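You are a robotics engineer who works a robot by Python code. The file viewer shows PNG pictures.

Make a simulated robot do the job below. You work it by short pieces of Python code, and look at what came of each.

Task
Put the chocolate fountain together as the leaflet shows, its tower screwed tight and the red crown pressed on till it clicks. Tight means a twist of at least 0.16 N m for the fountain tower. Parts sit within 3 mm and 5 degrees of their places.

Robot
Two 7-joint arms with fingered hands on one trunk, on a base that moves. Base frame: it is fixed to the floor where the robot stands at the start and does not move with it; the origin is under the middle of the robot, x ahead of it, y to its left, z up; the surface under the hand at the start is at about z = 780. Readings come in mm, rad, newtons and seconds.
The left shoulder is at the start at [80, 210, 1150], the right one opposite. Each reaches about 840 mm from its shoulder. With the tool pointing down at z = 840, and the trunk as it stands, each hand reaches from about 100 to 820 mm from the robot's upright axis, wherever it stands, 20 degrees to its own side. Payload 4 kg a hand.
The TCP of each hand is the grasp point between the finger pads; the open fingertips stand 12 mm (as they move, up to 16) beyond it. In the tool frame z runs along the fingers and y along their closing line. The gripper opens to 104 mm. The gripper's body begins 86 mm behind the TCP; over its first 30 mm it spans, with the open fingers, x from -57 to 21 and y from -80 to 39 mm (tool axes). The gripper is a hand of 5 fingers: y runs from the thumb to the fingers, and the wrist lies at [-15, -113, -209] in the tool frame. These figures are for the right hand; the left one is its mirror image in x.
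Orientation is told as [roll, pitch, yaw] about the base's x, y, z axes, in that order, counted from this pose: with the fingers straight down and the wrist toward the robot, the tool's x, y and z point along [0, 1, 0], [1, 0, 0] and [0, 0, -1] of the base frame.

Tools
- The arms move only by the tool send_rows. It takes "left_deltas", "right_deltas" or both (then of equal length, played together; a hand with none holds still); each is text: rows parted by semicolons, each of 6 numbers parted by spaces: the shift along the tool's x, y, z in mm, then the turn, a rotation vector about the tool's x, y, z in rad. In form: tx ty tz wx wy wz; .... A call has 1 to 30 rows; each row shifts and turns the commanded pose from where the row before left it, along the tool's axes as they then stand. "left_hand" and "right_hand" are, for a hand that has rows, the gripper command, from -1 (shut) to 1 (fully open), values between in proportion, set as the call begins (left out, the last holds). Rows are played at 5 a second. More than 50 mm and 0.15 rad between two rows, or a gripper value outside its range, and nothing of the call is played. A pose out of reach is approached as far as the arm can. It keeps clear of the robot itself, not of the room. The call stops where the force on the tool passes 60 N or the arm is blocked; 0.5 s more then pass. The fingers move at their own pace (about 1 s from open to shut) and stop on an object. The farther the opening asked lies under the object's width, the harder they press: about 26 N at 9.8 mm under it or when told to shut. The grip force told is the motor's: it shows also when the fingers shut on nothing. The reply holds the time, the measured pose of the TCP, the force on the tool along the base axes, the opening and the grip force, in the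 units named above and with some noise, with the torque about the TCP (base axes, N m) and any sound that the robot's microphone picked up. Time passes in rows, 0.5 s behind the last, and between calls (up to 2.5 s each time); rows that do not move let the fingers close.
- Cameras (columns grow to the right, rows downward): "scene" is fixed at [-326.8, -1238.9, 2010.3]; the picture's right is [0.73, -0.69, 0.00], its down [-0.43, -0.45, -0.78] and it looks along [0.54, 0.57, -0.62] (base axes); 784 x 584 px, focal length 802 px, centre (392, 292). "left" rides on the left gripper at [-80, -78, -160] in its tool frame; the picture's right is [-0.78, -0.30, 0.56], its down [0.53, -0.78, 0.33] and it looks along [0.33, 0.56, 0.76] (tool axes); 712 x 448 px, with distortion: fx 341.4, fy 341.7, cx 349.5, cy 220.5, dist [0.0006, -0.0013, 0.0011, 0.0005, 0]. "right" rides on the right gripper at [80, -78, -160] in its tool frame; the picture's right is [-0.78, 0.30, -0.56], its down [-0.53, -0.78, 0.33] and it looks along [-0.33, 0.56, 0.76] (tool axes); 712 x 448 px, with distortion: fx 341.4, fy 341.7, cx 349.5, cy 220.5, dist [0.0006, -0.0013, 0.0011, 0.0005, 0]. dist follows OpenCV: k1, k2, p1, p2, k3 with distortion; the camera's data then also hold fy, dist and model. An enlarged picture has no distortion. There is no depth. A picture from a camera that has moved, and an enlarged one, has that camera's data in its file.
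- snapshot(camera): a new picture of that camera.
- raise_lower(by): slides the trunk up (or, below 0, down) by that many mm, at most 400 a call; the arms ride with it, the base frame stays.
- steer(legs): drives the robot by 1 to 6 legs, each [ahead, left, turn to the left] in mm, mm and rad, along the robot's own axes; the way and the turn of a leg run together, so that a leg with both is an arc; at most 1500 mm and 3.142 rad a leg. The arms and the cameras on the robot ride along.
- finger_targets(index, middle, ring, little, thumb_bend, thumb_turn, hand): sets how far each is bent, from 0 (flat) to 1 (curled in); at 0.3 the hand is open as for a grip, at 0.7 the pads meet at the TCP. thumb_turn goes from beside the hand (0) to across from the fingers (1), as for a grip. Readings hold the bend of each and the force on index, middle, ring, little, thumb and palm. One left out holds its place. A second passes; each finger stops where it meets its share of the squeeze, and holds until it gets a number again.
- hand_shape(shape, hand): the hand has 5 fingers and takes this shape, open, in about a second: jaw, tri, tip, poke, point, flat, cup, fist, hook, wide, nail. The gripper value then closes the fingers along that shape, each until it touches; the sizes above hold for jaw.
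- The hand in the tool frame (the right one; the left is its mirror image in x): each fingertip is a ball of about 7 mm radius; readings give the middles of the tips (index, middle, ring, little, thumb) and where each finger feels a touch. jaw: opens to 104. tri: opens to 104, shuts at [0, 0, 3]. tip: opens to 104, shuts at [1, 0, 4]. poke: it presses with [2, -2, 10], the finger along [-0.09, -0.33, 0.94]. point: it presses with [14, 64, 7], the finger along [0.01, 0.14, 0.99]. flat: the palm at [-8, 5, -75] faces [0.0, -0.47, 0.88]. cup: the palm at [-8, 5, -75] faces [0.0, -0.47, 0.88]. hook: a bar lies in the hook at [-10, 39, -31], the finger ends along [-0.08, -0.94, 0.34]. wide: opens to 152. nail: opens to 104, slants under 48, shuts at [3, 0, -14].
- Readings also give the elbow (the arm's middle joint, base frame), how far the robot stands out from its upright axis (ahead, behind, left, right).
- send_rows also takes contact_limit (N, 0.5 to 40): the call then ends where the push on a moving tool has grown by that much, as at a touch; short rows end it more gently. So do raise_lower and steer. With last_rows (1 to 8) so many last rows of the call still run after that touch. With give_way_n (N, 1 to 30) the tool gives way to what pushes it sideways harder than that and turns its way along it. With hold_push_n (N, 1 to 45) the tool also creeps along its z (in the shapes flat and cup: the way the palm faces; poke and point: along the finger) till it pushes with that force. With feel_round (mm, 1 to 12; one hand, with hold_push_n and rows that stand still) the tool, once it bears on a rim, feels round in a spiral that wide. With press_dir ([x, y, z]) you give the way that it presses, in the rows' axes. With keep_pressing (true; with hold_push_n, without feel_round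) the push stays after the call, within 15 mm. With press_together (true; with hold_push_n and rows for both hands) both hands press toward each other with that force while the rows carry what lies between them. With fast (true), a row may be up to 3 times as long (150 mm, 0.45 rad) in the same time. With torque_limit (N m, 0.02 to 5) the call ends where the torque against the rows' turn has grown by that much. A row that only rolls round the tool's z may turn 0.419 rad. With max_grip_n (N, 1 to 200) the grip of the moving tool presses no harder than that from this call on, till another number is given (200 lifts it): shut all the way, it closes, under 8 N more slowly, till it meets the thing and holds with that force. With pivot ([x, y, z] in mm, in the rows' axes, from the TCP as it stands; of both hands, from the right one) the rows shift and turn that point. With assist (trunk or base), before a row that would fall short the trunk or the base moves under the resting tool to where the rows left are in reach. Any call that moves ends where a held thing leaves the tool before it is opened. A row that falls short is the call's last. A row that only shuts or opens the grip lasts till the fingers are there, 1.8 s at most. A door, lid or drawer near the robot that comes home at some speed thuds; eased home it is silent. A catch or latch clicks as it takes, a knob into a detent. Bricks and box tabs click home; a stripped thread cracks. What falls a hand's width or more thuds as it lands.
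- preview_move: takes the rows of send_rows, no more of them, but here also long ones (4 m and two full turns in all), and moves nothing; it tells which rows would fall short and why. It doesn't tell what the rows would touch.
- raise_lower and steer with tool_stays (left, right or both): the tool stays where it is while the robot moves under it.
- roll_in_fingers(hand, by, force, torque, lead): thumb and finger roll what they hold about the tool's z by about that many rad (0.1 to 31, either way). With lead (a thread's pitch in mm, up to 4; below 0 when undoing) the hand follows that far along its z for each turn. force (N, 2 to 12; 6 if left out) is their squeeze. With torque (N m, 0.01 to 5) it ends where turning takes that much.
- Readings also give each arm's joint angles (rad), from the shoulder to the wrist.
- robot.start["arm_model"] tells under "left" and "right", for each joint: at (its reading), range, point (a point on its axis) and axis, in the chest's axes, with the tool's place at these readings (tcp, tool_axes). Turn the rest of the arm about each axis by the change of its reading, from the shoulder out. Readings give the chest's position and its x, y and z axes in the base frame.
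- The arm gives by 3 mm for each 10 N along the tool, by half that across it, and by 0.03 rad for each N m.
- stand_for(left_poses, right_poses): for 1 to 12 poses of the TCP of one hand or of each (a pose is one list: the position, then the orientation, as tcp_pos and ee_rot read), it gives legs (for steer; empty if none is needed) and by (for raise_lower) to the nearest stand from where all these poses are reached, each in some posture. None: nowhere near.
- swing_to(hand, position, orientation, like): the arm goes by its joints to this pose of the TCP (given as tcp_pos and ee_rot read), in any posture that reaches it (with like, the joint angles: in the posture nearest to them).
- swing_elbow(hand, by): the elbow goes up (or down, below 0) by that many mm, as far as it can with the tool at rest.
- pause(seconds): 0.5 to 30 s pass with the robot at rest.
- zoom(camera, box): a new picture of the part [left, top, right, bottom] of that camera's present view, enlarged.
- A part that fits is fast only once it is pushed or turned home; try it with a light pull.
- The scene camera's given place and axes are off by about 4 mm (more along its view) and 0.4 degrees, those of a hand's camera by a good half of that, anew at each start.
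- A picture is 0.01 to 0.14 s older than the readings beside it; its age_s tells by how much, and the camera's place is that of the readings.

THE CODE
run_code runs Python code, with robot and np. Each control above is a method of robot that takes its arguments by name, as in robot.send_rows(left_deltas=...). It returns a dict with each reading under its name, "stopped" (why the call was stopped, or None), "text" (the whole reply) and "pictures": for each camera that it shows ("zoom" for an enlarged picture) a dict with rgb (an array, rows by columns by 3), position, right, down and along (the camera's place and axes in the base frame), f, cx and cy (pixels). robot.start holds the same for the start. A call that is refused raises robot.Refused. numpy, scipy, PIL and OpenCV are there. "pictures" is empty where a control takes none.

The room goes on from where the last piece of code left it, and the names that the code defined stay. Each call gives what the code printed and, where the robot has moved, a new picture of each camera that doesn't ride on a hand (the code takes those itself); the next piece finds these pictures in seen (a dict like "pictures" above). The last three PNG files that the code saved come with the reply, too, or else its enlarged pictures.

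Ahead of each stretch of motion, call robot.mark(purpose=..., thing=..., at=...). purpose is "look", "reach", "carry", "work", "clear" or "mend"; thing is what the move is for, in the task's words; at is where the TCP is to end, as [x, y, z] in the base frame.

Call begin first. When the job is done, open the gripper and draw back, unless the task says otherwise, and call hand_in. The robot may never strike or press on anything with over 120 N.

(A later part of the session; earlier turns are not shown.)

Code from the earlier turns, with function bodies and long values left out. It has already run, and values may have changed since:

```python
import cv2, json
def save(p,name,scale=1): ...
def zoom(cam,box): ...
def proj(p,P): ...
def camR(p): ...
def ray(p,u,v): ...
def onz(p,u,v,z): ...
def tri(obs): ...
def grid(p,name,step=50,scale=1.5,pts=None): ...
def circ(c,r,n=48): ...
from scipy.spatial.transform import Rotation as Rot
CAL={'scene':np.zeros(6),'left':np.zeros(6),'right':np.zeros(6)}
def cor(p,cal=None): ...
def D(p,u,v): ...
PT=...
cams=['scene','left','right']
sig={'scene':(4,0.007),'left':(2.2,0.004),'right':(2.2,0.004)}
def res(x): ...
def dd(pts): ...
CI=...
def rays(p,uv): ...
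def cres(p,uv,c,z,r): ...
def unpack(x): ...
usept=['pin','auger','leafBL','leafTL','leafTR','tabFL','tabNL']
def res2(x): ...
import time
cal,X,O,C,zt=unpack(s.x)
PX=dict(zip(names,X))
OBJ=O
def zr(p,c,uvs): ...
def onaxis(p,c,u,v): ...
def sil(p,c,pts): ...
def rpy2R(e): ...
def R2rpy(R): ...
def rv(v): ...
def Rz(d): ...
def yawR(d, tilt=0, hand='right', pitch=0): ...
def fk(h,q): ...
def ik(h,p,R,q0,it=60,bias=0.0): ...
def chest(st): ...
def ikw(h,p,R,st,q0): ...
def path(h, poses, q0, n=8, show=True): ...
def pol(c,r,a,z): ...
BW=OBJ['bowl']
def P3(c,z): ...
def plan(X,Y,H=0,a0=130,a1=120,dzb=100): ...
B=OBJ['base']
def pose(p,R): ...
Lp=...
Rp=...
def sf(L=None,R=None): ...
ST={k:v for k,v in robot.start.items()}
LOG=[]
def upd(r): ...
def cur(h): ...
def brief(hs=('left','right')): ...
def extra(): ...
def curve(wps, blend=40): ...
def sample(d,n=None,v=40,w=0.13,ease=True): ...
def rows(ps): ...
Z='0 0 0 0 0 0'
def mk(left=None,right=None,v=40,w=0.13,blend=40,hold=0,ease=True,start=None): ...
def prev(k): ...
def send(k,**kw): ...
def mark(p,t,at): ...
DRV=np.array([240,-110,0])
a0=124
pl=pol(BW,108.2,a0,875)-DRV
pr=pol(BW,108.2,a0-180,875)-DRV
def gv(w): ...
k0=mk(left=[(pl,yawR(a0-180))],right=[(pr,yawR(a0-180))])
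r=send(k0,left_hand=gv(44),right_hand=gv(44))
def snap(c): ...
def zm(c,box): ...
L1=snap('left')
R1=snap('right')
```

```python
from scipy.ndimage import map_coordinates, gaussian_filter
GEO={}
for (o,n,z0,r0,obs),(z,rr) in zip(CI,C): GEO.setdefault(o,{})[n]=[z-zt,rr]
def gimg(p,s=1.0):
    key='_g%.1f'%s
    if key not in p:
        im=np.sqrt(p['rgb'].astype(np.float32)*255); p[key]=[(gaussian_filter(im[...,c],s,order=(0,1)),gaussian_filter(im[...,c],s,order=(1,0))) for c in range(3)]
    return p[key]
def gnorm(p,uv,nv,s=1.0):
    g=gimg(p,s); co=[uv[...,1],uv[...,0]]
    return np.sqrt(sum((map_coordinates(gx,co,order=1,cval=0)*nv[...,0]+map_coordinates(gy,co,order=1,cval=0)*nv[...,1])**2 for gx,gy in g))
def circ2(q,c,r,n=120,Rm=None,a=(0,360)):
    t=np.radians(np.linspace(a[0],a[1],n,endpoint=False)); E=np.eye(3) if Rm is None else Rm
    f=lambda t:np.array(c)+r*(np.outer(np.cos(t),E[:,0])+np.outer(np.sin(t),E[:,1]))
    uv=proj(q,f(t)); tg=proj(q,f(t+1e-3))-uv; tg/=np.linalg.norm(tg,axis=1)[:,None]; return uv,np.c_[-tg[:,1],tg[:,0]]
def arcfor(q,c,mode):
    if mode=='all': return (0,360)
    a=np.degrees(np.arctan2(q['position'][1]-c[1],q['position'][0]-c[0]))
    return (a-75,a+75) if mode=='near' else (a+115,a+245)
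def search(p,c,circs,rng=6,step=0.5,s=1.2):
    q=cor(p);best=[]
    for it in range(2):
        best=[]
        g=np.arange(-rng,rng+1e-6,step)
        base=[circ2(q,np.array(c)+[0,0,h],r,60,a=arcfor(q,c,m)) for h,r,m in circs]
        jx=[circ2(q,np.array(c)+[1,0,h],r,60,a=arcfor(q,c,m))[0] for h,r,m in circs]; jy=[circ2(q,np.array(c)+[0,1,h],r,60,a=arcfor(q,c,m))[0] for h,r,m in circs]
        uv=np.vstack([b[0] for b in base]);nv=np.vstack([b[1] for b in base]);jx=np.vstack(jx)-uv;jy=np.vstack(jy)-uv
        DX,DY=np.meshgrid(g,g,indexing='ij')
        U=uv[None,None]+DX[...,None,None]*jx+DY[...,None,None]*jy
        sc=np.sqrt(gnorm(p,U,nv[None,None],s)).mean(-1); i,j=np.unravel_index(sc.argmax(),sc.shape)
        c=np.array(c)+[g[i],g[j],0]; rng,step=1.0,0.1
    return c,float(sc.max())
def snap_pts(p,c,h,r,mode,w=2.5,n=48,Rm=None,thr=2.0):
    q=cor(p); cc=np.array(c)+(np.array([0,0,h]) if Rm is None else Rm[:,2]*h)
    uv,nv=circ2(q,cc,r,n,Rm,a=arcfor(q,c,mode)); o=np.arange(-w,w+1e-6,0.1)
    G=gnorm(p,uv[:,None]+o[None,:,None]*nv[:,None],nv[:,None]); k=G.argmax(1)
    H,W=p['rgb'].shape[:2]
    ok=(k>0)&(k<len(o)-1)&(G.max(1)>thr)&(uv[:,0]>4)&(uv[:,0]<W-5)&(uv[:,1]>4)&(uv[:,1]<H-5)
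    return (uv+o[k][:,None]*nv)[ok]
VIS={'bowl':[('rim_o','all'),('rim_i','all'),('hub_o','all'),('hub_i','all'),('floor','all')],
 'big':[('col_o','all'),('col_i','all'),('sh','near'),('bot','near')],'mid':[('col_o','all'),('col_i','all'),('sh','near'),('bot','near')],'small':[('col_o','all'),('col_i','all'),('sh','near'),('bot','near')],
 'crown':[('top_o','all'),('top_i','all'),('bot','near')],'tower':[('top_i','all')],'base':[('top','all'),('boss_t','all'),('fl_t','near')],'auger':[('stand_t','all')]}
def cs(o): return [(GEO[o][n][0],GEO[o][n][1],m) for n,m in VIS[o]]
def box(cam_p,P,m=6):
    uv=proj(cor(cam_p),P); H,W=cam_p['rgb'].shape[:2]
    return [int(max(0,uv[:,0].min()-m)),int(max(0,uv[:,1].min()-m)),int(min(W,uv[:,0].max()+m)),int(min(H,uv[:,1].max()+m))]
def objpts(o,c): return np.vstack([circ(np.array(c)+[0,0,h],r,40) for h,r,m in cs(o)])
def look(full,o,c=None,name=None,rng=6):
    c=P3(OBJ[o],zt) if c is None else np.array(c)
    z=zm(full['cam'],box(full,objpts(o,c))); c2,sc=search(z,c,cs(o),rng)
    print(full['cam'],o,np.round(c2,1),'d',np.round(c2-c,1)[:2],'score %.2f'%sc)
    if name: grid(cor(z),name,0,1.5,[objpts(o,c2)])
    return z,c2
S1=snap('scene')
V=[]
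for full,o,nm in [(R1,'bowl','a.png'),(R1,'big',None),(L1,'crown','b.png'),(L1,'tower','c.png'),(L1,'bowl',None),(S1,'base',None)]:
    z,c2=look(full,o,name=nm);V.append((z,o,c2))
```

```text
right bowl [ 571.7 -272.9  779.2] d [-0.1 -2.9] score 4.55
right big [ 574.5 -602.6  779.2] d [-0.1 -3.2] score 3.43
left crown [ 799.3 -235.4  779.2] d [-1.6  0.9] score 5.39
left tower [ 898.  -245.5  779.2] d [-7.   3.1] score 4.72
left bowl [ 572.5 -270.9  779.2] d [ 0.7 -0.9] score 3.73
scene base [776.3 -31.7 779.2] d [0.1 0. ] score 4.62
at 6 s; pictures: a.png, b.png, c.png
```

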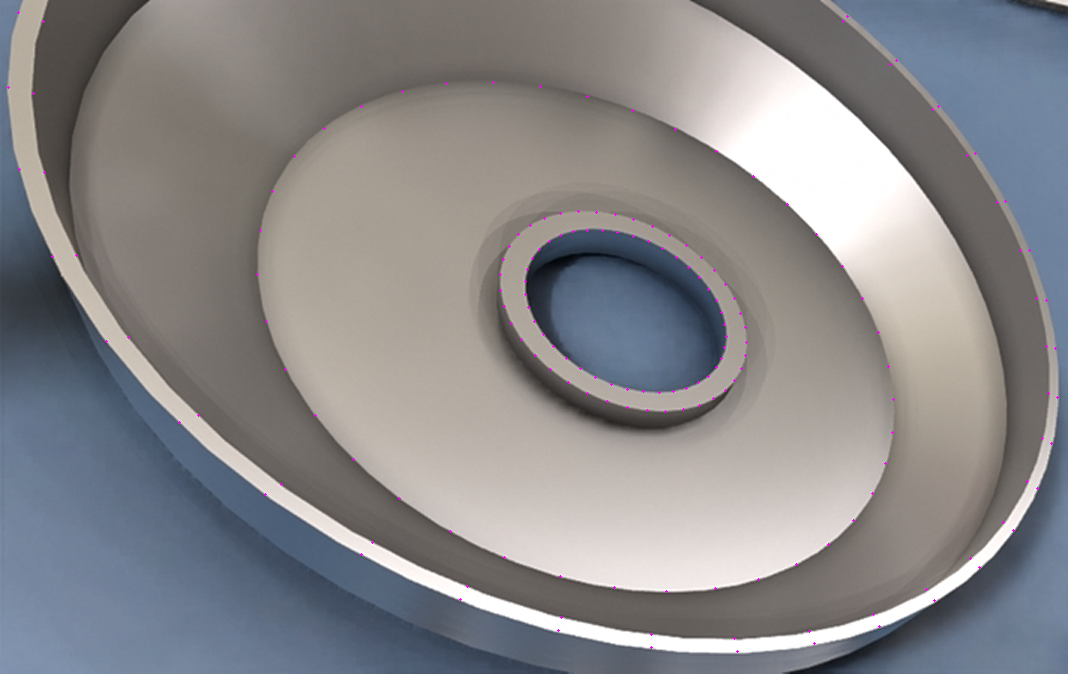

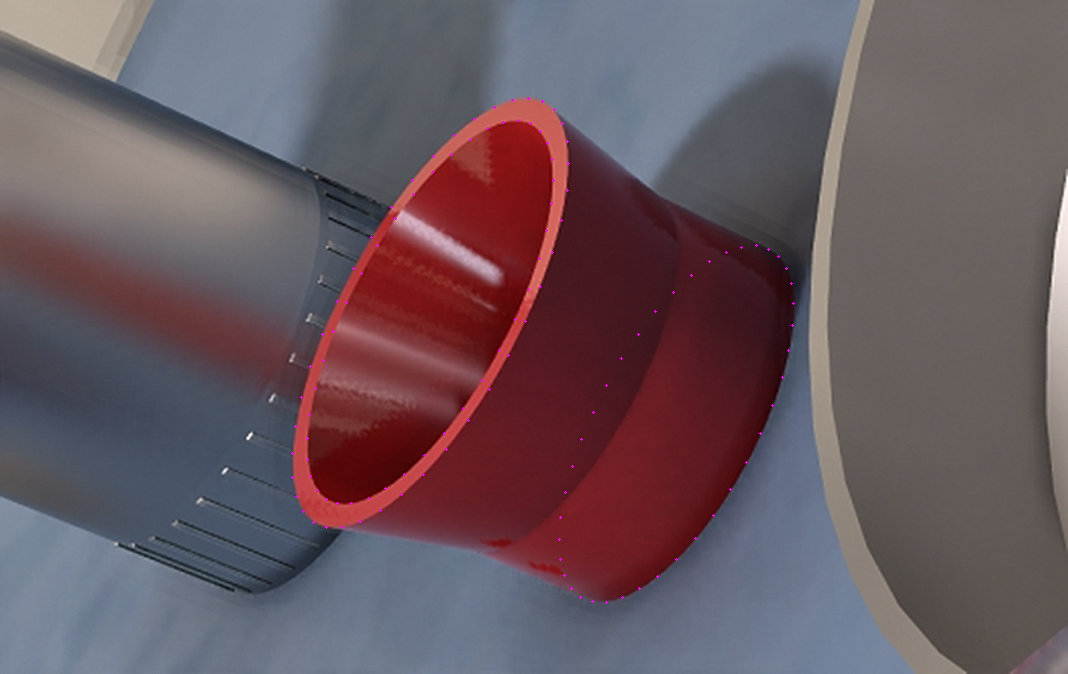

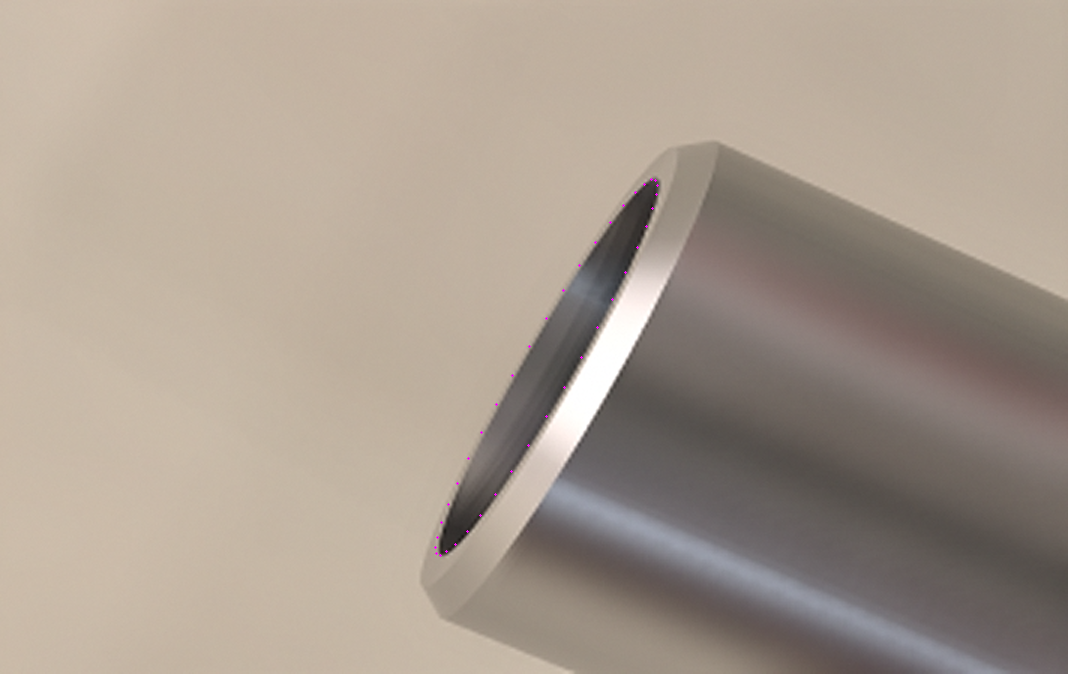

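```python
VAR={};PRI={};BLK=[]
def var(n,v,s,mu=None):
    if n not in VAR: VAR[n]=np.atleast_1d(np.array(v,float)).copy(); PRI[n]=(VAR[n].copy() if mu is None else np.atleast_1d(np.array(mu,float)),np.ones(len(VAR[n]))*np.array(s,float))
    return n
for c in cams: var('cal_'+c,CAL[c],[sig[c][0]]*3+[sig[c][1]]*3,np.zeros(6))
var('zt',zt,3,780)
for o in OBJ: var('o_'+o,OBJ[o],100)
for o in GEO:
    for n in GEO[o]: var('g_%s_%s'%(o,n),GEO[o][n] if n!='bot' else [0,GEO[o][n][1]],[3 if n!='bot' else 0.05,3])
def stn(p):
    if p['cam']=='scene': return var('st_scene',np.zeros(6),1e-6)
    return var('st_%s_%d_%d_%d'%(p['cam'],*np.round(np.array(p['position'])*10)),np.zeros(6),[.4]*3+[.0015]*3)
def campose(p,c,s):
    R=p.get('_R'); 
    if R is None: R=p['_R']=camR(p)
    # reading noise turns about the TCP
    t=p['position']+R.T@c[:3]; R2=rv(c[3:]).T@R
    lev=R.T@np.array([0.,0,0]) if p['cam']=='scene' else R.T@(np.array([52.,61,191]) if p['cam']=='left' else np.array([-50.,34,192]))*0+R.T@np.array([(-3. if p['cam']=='right' else 3.),34,192])
    Q=rv(s[3:]); piv=p['position']+lev
    return piv+Q@(t-piv)+s[:3],R2@Q.T
def npts(p,uv):
    uv=np.array(uv,float); x=(uv[:,0]-p['cx'])/p['f']; y=(uv[:,1]-p['cy'])/p.get('fy',p['f'])
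    if 'dist' in p:
        q=cv2.undistortPoints(np.c_[x,y][:,None,:].copy(),np.eye(3),np.array(p['dist'],float))[:,0]; x,y=q[:,0],q[:,1]
    return np.c_[x,y,np.ones(len(x))]
def add_circ(p,o,n,uv,s=1.0,ov=None,dz=0):
    if len(uv)==0: return
    d0=npts(p,uv); f=p['f']; s=s*max(1,np.sqrt(len(uv)/6))
    def fn(c,st,xy,g,z):
        t,R=campose(p,c,st); d=d0@R; zz=z[0]+g[0]+dz+(xy[2] if len(xy)>2 else 0)
        def G(d): P=t+d*((zz-t[2])/d[:,2])[:,None]; return np.hypot(P[:,0]-xy[0],P[:,1]-xy[1])-g[1]
        a=G(d); return a/np.hypot(G(d+R[0]/f)-a,G(d+R[1]/f)-a)/s
    BLK.append((['cal_'+p['cam'],stn(p),ov or 'o_'+o,'g_%s_%s'%(o,n),'zt'],fn,(p['cam'],o,n)))
def add_pt(p,n,u,v,s=1.5,fx=None,vs=None):
    d0=npts(p,[(u,v)])[0]; f=p['f']
    def fn(c,st,*P):
        t,R=campose(p,c,st); x=R@((fx(*P) if fx else P[0])-t); return (x[:2]/x[2]-d0[:2])*f/s
    BLK.append((['cal_'+p['cam'],stn(p)]+(vs or [n]),fn,(p['cam'],n)))
def solve(it=6):
    ns=list(VAR);ix={};k=0
    for n in ns: ix[n]=np.arange(k,k+len(VAR[n]));k+=len(VAR[n])
    for _ in range(it):
        H=np.zeros((k,k));g=np.zeros(k);cost=0
        for n in ns:
            w=1/PRI[n][1]**2; H[ix[n],ix[n]]+=w; g[ix[n]]+=w*(VAR[n]-PRI[n][0])
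        for vs,fn,tag in BLK:
            a=[VAR[n] for n in vs]; r=np.atleast_1d(fn(*a)); J=[]
            for i,n in enumerate(vs):
                for j in range(len(a[i])):
                    b=list(a);b[i]=a[i].copy();b[i][j]+=1e-5;J.append((fn(*b)-r)/1e-5)
            J=np.array(J).reshape(-1,len(r)).T; w=1/(1+(r/1.0)**2); I=np.concatenate([ix[n] for n in vs])
            H[np.ix_(I,I)]+=J.T@(J*w[:,None]); g[I]+=J.T@(w*r); cost+=np.log1p(r**2).sum()
        dx=-np.linalg.solve(H,g)
        for n in ns: VAR[n]=VAR[n]+dx[ix[n]]
    global SD,zt
    Cv=np.sqrt(np.diag(np.linalg.inv(H))); SD={n:Cv[ix[n]] for n in ns}
    for c in cams: CAL[c]=VAR['cal_'+c].copy()
    zt=float(VAR['zt'][0])
    for o in OBJ: OBJ[o]=VAR['o_'+o].copy()
    for o in GEO:
        for n in GEO[o]: GEO[o][n]=list(VAR['g_%s_%s'%(o,n)])
    return cost
def report():
    for c in cams: print(c,np.round(CAL[c][:3],1),np.round(np.degrees(CAL[c][3:]),2),'sd',np.round(SD['cal_'+c][:3],1),np.round(np.degrees(SD['cal_'+c][3:]),2))
    print('zt %.1f'%zt,SD['zt'].round(1)); 
    for n in VAR:
        if n.startswith(('o_','p_pin','p_aug')): print(n,np.round(VAR[n],1),np.round(SD[n],1),end=' | ')
    print()
for o,n,z0,r0,obs in CI:
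    for p,uv in obs: add_circ(p,o,n,uv,0.8 if not (o=='base' and n!='top') else 2.0)
for n in usept:
    var('p_'+n,PX[n],100)
    for p,u,v in PT[n]: add_pt(p,'p_'+n,u,v,1.5)
BLK.append((['p_pin','o_base'],lambda a,b:(a[:2]-b)/0.2,'c'))
for n in('p_tabFL','p_tabNL'): BLK.append(([n,'zt'],lambda a,b:(a[2:]-b)/1.0,'c'))
for o in ['small','mid','big']: BLK.append((['g_%s_col_o'%o,'g_%s_col_i'%o,'g_%s_col_b'%o],lambda a,b,c:np.array([a[0]-b[0],a[1]-c[1]])/.1,'c'))
def addview(z,o,c2,ov=None,w=2.5,skip=()):
    for n,m in VIS[o]:
        if n in skip: continue
        add_circ(z,o,n,snap_pts(z,c2,*GEO[o][n],m,w),0.8,ov)
for z,o,c2 in V:
    if o=='bowl' and z['cam']=='left': addview(z,o,c2,skip=('rim_o','rim_i','floor'))
    else: addview(z,o,c2)
t=time.time();print(solve(),time.time()-t);report()
La=zm('left',[0,200,130,310]);grid(La,'a.png')
```

```text
77.70899318897834 1.0963850021362305
scene [-1.   2.9  0.3] [-0.45 -0.31 -0.29] sd [2.4 1.6 2.6] [0.04 0.08 0.08]
left [ 0.8 -0.3  0.4] [ 0.19 -0.06  0.17] sd [1.  0.9 1.2] [0.09 0.08 0.09]
right [ 0.9  2.8 -3. ] [-0.15  0.18 -0.12] sd [1.  0.8 1.1] [0.09 0.08 0.09]
zt 779.1 [1.4]
o_small [1012.     3.6] [1.2 1.2] | o_mid [ 986.6 -129.3] [1.2 1.1] | o_big [ 572.  -600.4] [1.1 1.1] | o_bowl [ 569.3 -271.2] [0.8 0.7] | o_crown [ 798.5 -237.5] [1.  0.9] | o_tower [ 902.7 -249.9] [1.1 1.1] | o_base [774.2 -32.8] [0.9 0.9] | o_auger [577.  -69.5] [1.  0.8] | p_pin [774.2 -32.9 894.7] [0.9 0.9 1.4] | p_auger [578.  -68.7 984.4] [1.2 0.9 1.8] |
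at 6 s; pictures: a.png
```

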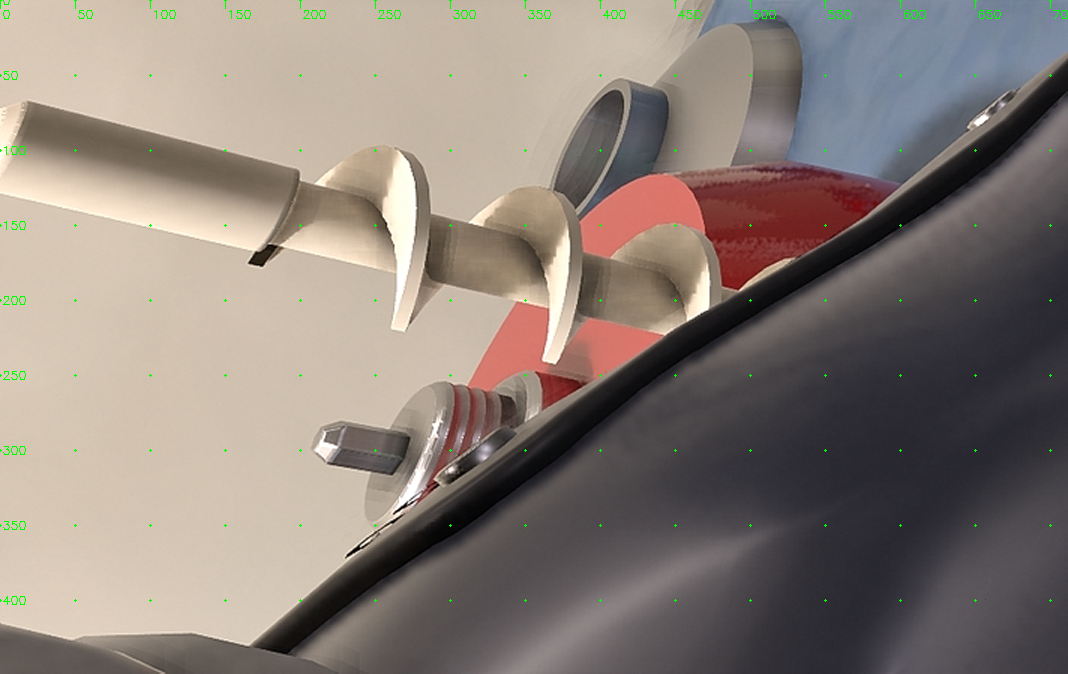

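```python
add_pt(La,'p_pin',318/1.5,444/1.5,3); solve(4); report()
BW=OBJ['bowl']
d=((pol(BW,108.2,a0,875)-cur('left')[0])+(pol(BW,108.2,a0-180,875)-cur('right')[0]))/2; print(d)
d=Rz(-np.degrees(ST['robot x, y, heading'][2]))@d
mark('reach','bowl',pol(BW,108.2,a0,817))
r=upd(robot.steer(legs=[[float(d[0]),float(d[1]),0.0]]));brief();extra()
L2=snap('left');R2=snap('right');grid(L2,'a.png',0);grid(R2,'b.png',0)
```

```text
scene [-1.   2.9  0.3] [-0.45 -0.31 -0.28] sd [2.4 1.6 2.6] [0.04 0.08 0.08]
left [ 0.7 -0.3  0.5] [ 0.2  -0.06  0.18] sd [1.  0.9 1.2] [0.09 0.08 0.09]
right [ 1.   2.8 -3. ] [-0.15  0.18 -0.12] sd [1.  0.8 1.1] [0.09 0.08 0.09]
zt 779.1 [1.4]
o_small [1012.     3.6] [1.2 1.2] | o_mid [ 986.6 -129.3] [1.2 1.1] | o_big [ 571.9 -600.4] [1.1 1. ] | o_bowl [ 569.3 -271.2] [0.8 0.7] | o_crown [ 798.5 -237.5] [1.  0.9] | o_tower [ 902.7 -250. ] [1.1 1.1] | o_base [774.2 -32.8] [0.9 0.9] | o_auger [577.  -69.5] [1.  0.8] | p_pin [774.2 -32.8 894.7] [0.9 0.9 1.4] | p_auger [578.  -68.7 984.4] [1.2 0.9 1.8] | 
[ 2.38285046e+02 -1.11364168e+02  1.00000000e-01]
t 8.3 stopped None | robot [244.2, -113.9, -0.006] chest [243.7, -111.9, 1148.5]
left p [511.6, -181.4, 874.0] rpy [  0.   -0.1 -56.1] F [-0.6, 0.0, -0.2] M [0.01, 0.01, 0.0] w 43.9 g 0.0 ff [0.0, 0.0, 0.0, 0.1, 0.0, 0.0]
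   q [0.295, 0.895, -1.571, 2.22, 0.538, -1.496, 0.759] elb [538.5, 183.8, 963.2]
right p [633.0, -363.3, 877.1] rpy [  0.4  -0.2 -56. ] F [0.8, 0.2, -0.1] M [0.0, 0.02, 0.01] w 43.8 g 0.0 ff [0.0, 0.0, 0.1, 0.0, 0.1, 0.1]
   q [0.885, 1.525, -1.836, 2.173, 0.885, -1.806, 2.276] elb [495.8, -566.8, 1136.9]
[]
at 8 s; pictures: scene, a.png, b.png
```

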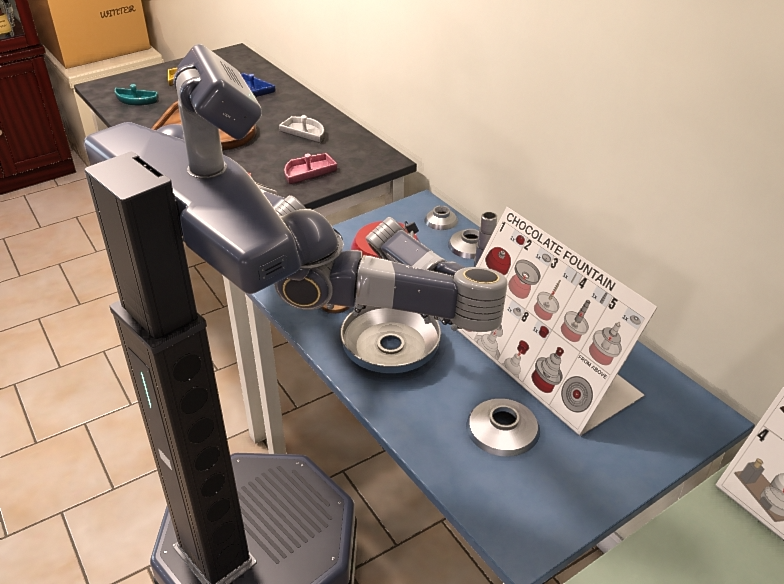

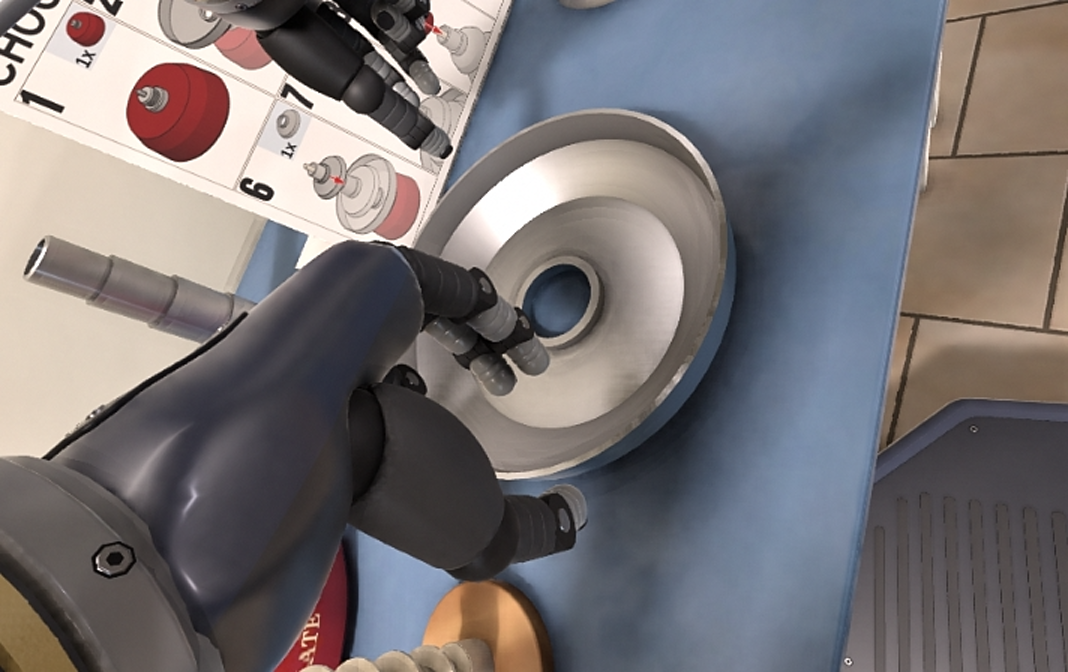

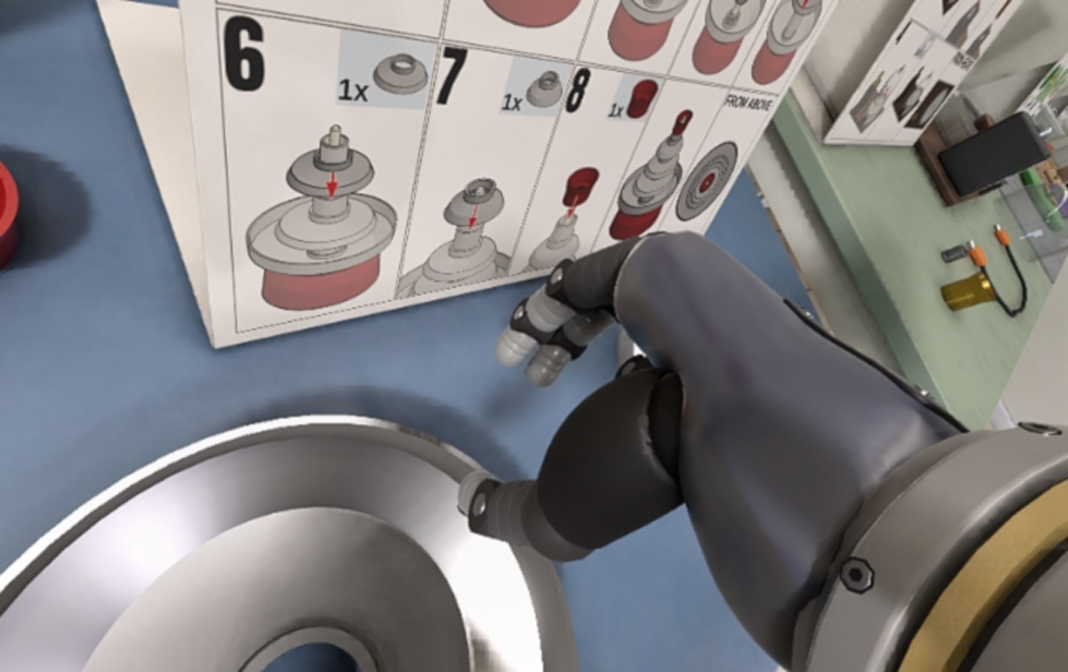

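```python
zl,cl=look(L2,'bowl',name='a.png'); zr_,cr=look(R2,'bowl',name='b.png'); zt_,ct=look(L2,'tower',name='c.png')
addview(zl,'bowl',cl);addview(zr_,'bowl',cr);addview(zt_,'tower',ct)
add_pt(R2,'p_leafBL',216/1.5,348/1.5,1.5)
solve(5);report();print({n:np.round(GEO['bowl'][n],1) for n in GEO['bowl']})
BW=OBJ['bowl']
gl=pol(BW,108.3,a0,817.5);gr=pol(BW,108.3,a0-180,817.5)
k=mk(left=[(gl,yawR(a0-180))],right=[(gr,yawR(a0-180))],v=20);prev(k)
```

```text
left bowl [ 569.3 -272.2  779.1] d [ 0. -1.] score 4.29
right bowl [ 569.6 -270.3  779.1] d [0.3 0.9] score 1.75
left tower [ 904.6 -252.   779.1] d [ 1.9 -2. ] score 6.16
scene [-0.   2.6 -0.3] [-0.46 -0.34 -0.31] sd [2.1 1.5 2.1] [0.04 0.07 0.06]
left [0.9 0.2 0.7] [ 0.17 -0.11  0.11] sd [0.9 0.8 1.1] [0.07 0.07 0.07]
right [ 1.2  2.6 -3.1] [-0.14  0.16 -0.17] sd [0.9 0.7 1.1] [0.07 0.08 0.07]
zt 779.0 [1.4]
o_small [1012.1    4.2] [1.  0.9] | o_mid [ 986.9 -128.8] [1.  0.9] | o_big [ 572.3 -600.4] [0.8 0.7] | o_bowl [ 569.5 -271. ] [0.6 0.6] | o_crown [ 798.7 -237.2] [0.8 0.7] | o_tower [ 902.9 -249.6] [0.9 0.8] | o_base [774.3 -32.4] [0.8 0.7] | o_auger [577.  -69.2] [0.9 0.7] | p_pin [774.3 -32.4 894.6] [0.8 0.7 1.4] | p_auger [578.  -68.5 984.4] [1.1 0.9 1.8] | 
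{'rim_o': array([ 45.9, 109.8]), 'rim_i': array([ 45.9, 106.7]), 'wall_i': array([ 23.8, 105. ]), 'wall_o': array([ 23.8, 109.5]), 'floor': array([ 3.9, 76.8]), 'hub_o': array([11.6, 30. ]), 'hub_i': array([11.6, 24.4])}
{'left_deltas': 3, 'right_deltas': 3}
every row is in reach
left fingertips at the last pose, as now bent (base frame): [[518.0, -210.0, 814.0], [533.0, -201.0, 814.0], [526.0, -161.0, 873.0], [534.0, -154.0, 880.0], [492.0, -156.0, 815.0]]
right fingertips at the last pose, as now bent (base frame): [[653.0, -380.0, 813.0], [639.0, -389.0, 813.0], [605.0, -369.0, 872.0], [595.0, -374.0, 878.0], [613.0, -336.0, 814.0]]
at 8 s; pictures: scene, a.png, b.png, c.png
```

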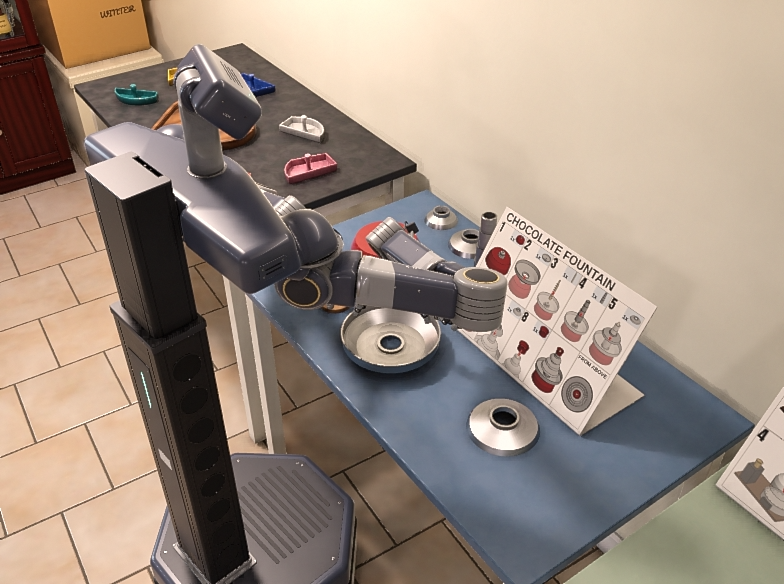

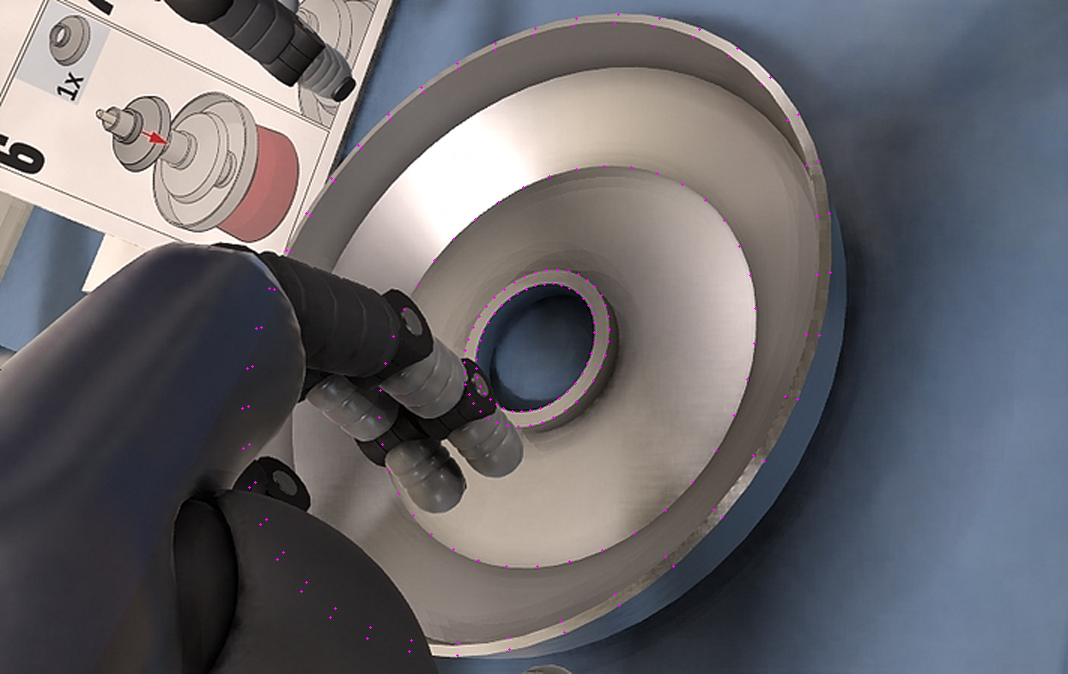

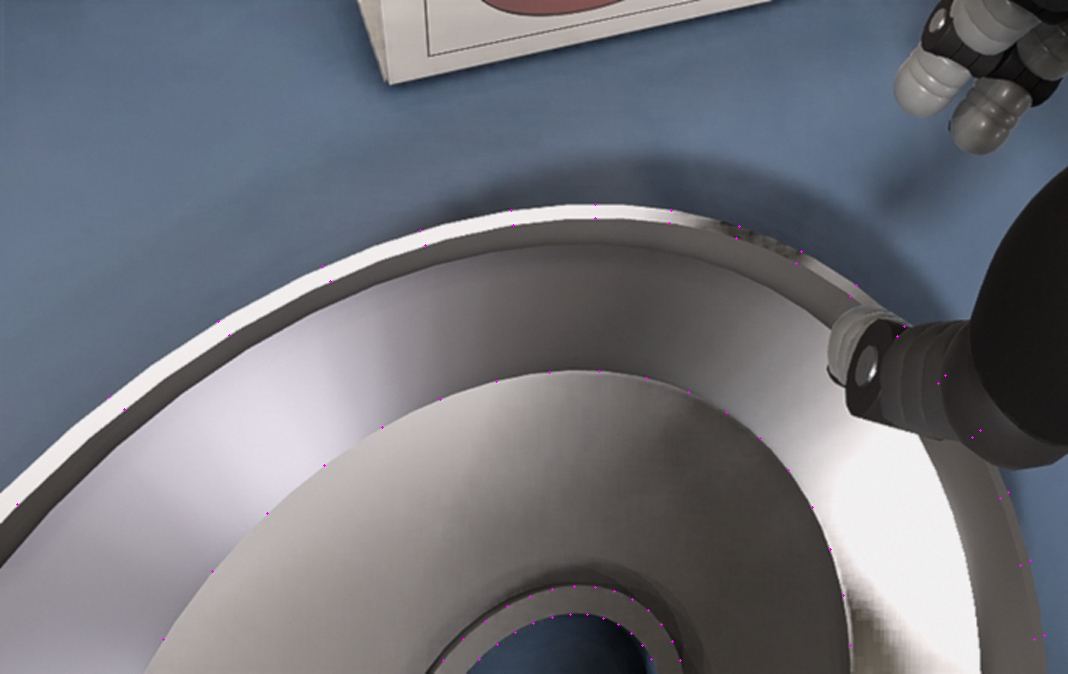

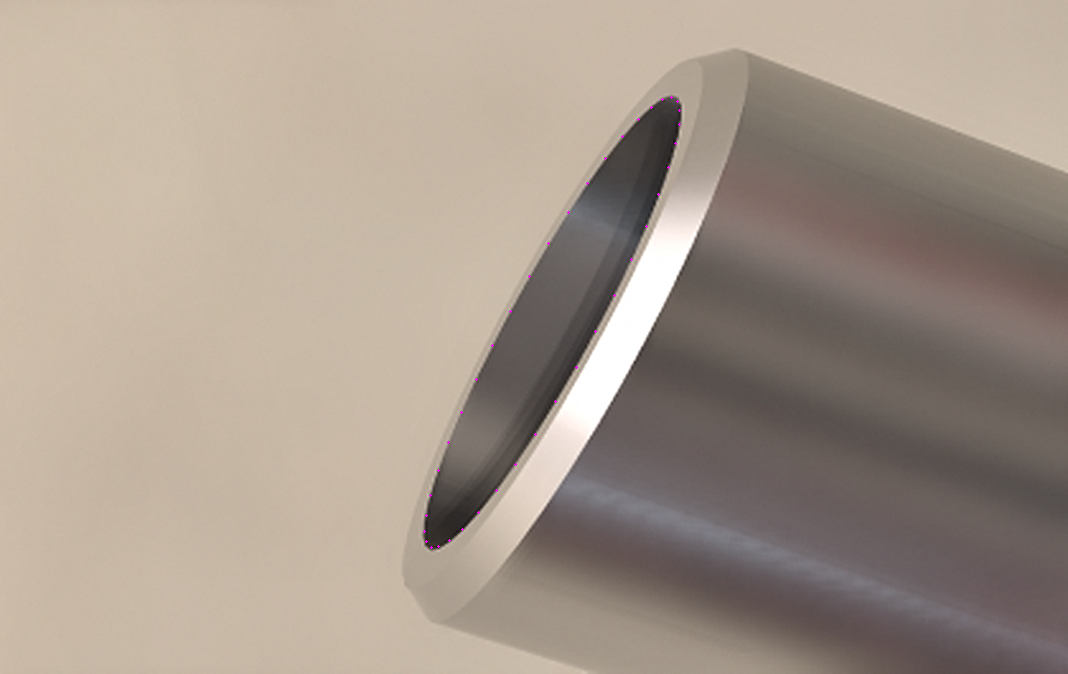

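```python
gl=pol(BW,108.3,a0,818);gr=pol(BW,108.3,a0-180,818)
k=mk(left=[(gl,yawR(a0-180))],right=[(gr,yawR(a0-180))],v=18); r=send(k); print(gl,gr)
ok=all(np.linalg.norm(cur(h)[0]-g)<2.5 and np.linalg.norm(ST[h+'_contact_force'])<3 for h,g in(('left',gl),('right',gr)))
if ok:
    r=send({'left_deltas':Z,'right_deltas':Z},left_hand=-1,right_hand=-1,max_grip_n=16)
    for h in ('left','right'): print(h,ST[h+'_fingertips'],ST[h+'_bend'])
L3=snap('left');R3=snap('right');grid(L3,'a.png',0);grid(R3,'b.png',0)
```

```text
t 9.6 stopped None | robot [244.2, -113.8, -0.006] chest [243.8, -112.9, 1150.8]
left p [509.0, -180.1, 817.5] rpy [  0.    0.  -56.1] F [-0.2, 0.0, 0.4] M [0.01, -0.03, -0.03] w 43.9 g 0.0 ff [0.0, 0.0, 0.0, 0.0, 0.0, 0.0]
   q [0.433, 0.798, -1.82, 2.143, 0.358, -1.319, 0.745] elb [512.2, 204.3, 946.0]
right p [631.5, -361.4, 816.4] rpy [ -0.1  -0.1 -55.9] F [0.2, 1.6, -0.4] M [-0.03, 0.02, -0.01] w 43.8 g 0.1 ff [0.0, 0.0, 0.0, 0.1, 0.0, 0.0]
   q [0.831, 1.443, -2.061, 2.084, 0.74, -1.684, 2.382] elb [508.1, -553.0, 1122.8]
["left joints allow a turn about the tool's z of: [2.269, -0.873]", "right joints allow a turn about the tool's z of: [0.873, -0.873]"]
[ 508.93903002 -181.26136502  818.        ] [ 630.06021291 -360.83090324  818.        ]
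t 11.7 stopped None | robot [244.1, -113.8, -0.006] chest [243.6, -112.8, 1150.7]
left p [509.1, -179.8, 817.1] rpy [ -0.1   0.  -56.1] F [0.7, -0.4, -0.2] M [0.0, -0.01, -0.04] w 2.7 g 16.0 ff [2.0, 2.1, 0.0, 0.0, 2.8, 0.0]
   q [0.435, 0.798, -1.822, 2.143, 0.358, -1.316, 0.745] elb [513.0, 209.2, 946.7]
right p [631.1, -361.0, 816.6] rpy [ -0.1   0.1 -55.9] F [-1.8, 1.8, 0.2] M [0.04, -0.02, 0.02] w 0.0 g 16.2 ff [2.2, 4.8, 0.0, 0.1, 8.4, 0.1]
   q [0.831, 1.443, -2.059, 2.086, 0.742, -1.686, 2.382] elb [506.2, -555.3, 1119.9]
["left joints allow a turn about the tool's z of: [2.269, -0.873]", "right joints allow a turn about the tool's z of: [0.873, -0.873]"]
left [[-9.1, 9.9, 4.5], [8.6, 10.4, 4.4], [24.7, -7.2, -56.0], [37.5, -7.9, -62.5], [0.0, -4.6, 2.1]] [0.68, 0.68, 0.95, 0.97, 0.71, 1.0]
right [[8.3, 3.5, 2.9], [-9.2, 4.2, 3.7], [-24.8, -6.9, -57.2], [-37.1, -7.6, -63.0], [0.2, -10.1, 3.0]] [0.71, 0.71, 0.96, 0.97, 0.69, 1.0]
at 12 s; pictures: scene, a.png, b.png
```

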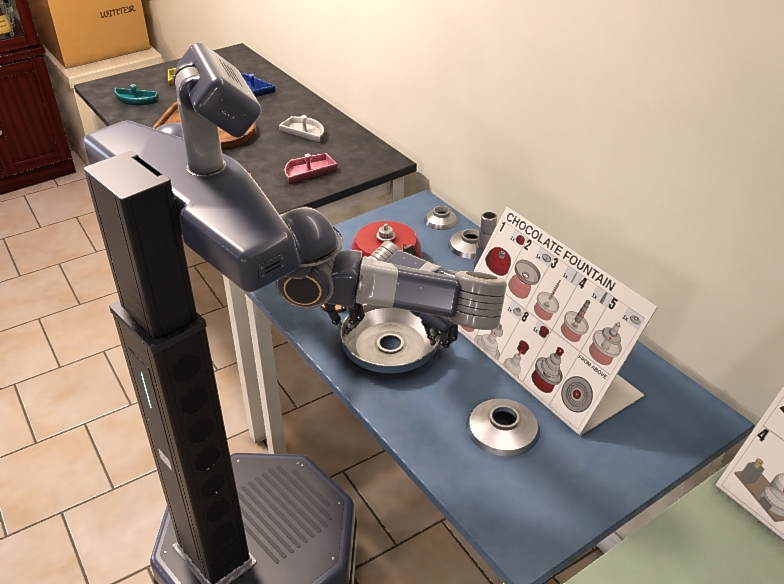

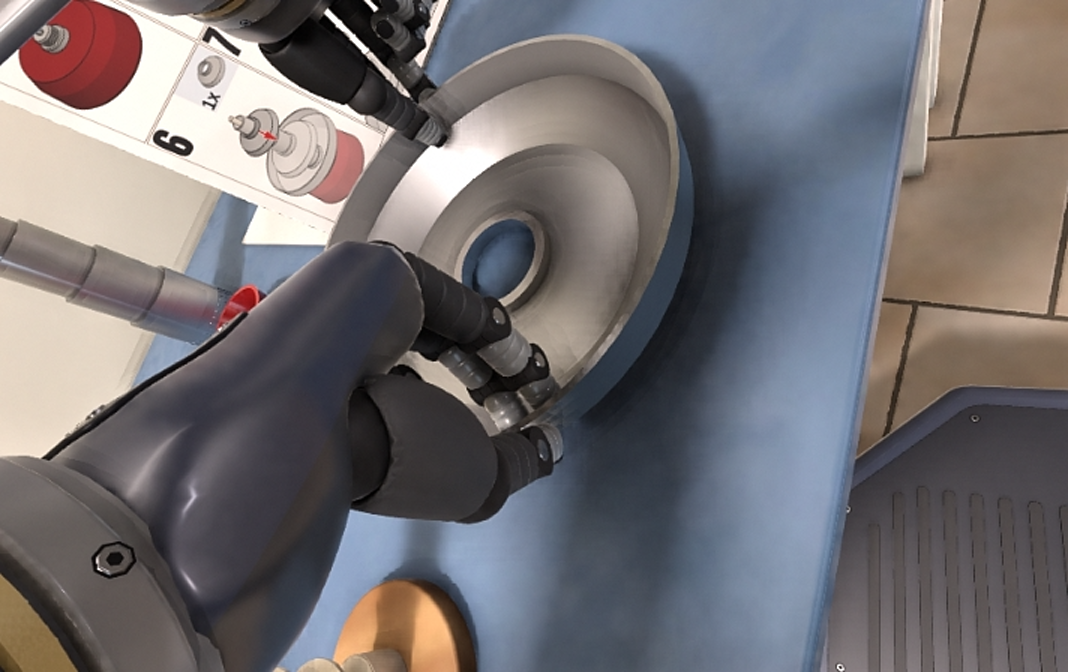

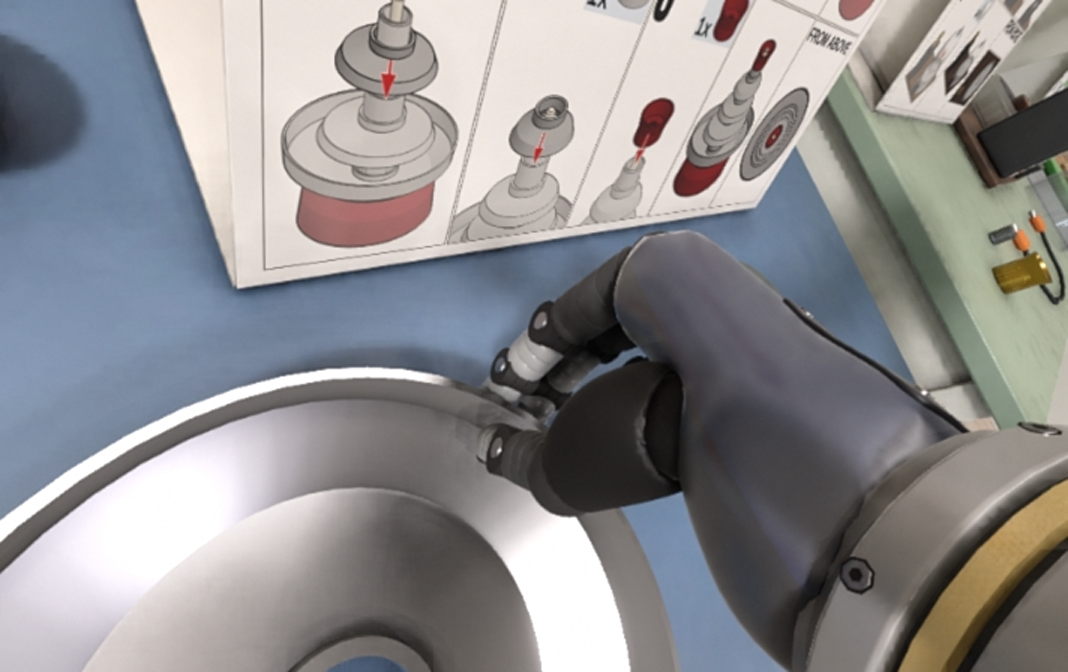

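```python
mark('carry','bowl',pol(OBJ['base'],108.3,a0,893))
up='0 0 0 0 0 0; 0 0 0 0 0 0; 0 0 -6 0 0 0; 0 0 -10 0 0 0; 0 0 -10 0 0 0'
r=send({'left_deltas':up,'right_deltas':up},left_hand=-1,right_hand=-1,max_grip_n=30)
for h in ('left','right'): print(h,ST[h+'_fingertips'],ST[h+'_bend'])
L4=snap('left');grid(L4,'a.png',0)
S4=zm('scene',[320,270,470,390]);grid(S4,'b.png',0)
```

```text
t 13.1 stopped None | robot [244.2, -113.8, -0.006] chest [243.3, -113.4, 1150.2]
left p [507.9, -182.4, 842.6] rpy [ -0.1  -0.1 -56.1] F [-1.1, 1.2, -1.9] M [-0.04, -0.05, -0.05] w 2.2 g 26.0 ff [10.6, 11.4, 0.1, 0.0, 24.2, 0.0]
   q [0.367, 0.824, -1.71, 2.185, 0.422, -1.407, 0.745] elb [526.1, 197.5, 947.5]
right p [630.0, -360.8, 841.9] rpy [  0.1  -0.2 -56. ] F [1.3, -1.8, -2.7] M [0.03, -0.03, 0.0] w 0.0 g 25.5 ff [12.5, 13.6, 0.0, 0.0, 23.8, 0.0]
   q [0.838, 1.501, -1.981, 2.135, 0.819, -1.73, 2.365] elb [504.4, -559.2, 1138.0]
["left joints allow a turn about the tool's z of: [2.269, -0.698]", "right joints allow a turn about the tool's z of: [0.873, -0.873]"]
left [[-8.2, 7.1, 3.5], [12.2, 7.5, 3.0], [24.8, -6.0, -65.0], [37.6, -6.1, -69.5], [0.2, -5.9, 1.7]] [0.7, 0.7, 1.0, 1.0, 0.72, 1.0]
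right [[9.7, 4.5, 3.1], [-8.9, 3.4, 3.6], [-24.8, -6.2, -64.8], [-37.3, -5.6, -69.8], [-0.6, -8.6, 2.9]] [0.71, 0.71, 1.0, 1.0, 0.69, 1.0]
at 13 s; pictures: scene, a.png, b.png
```

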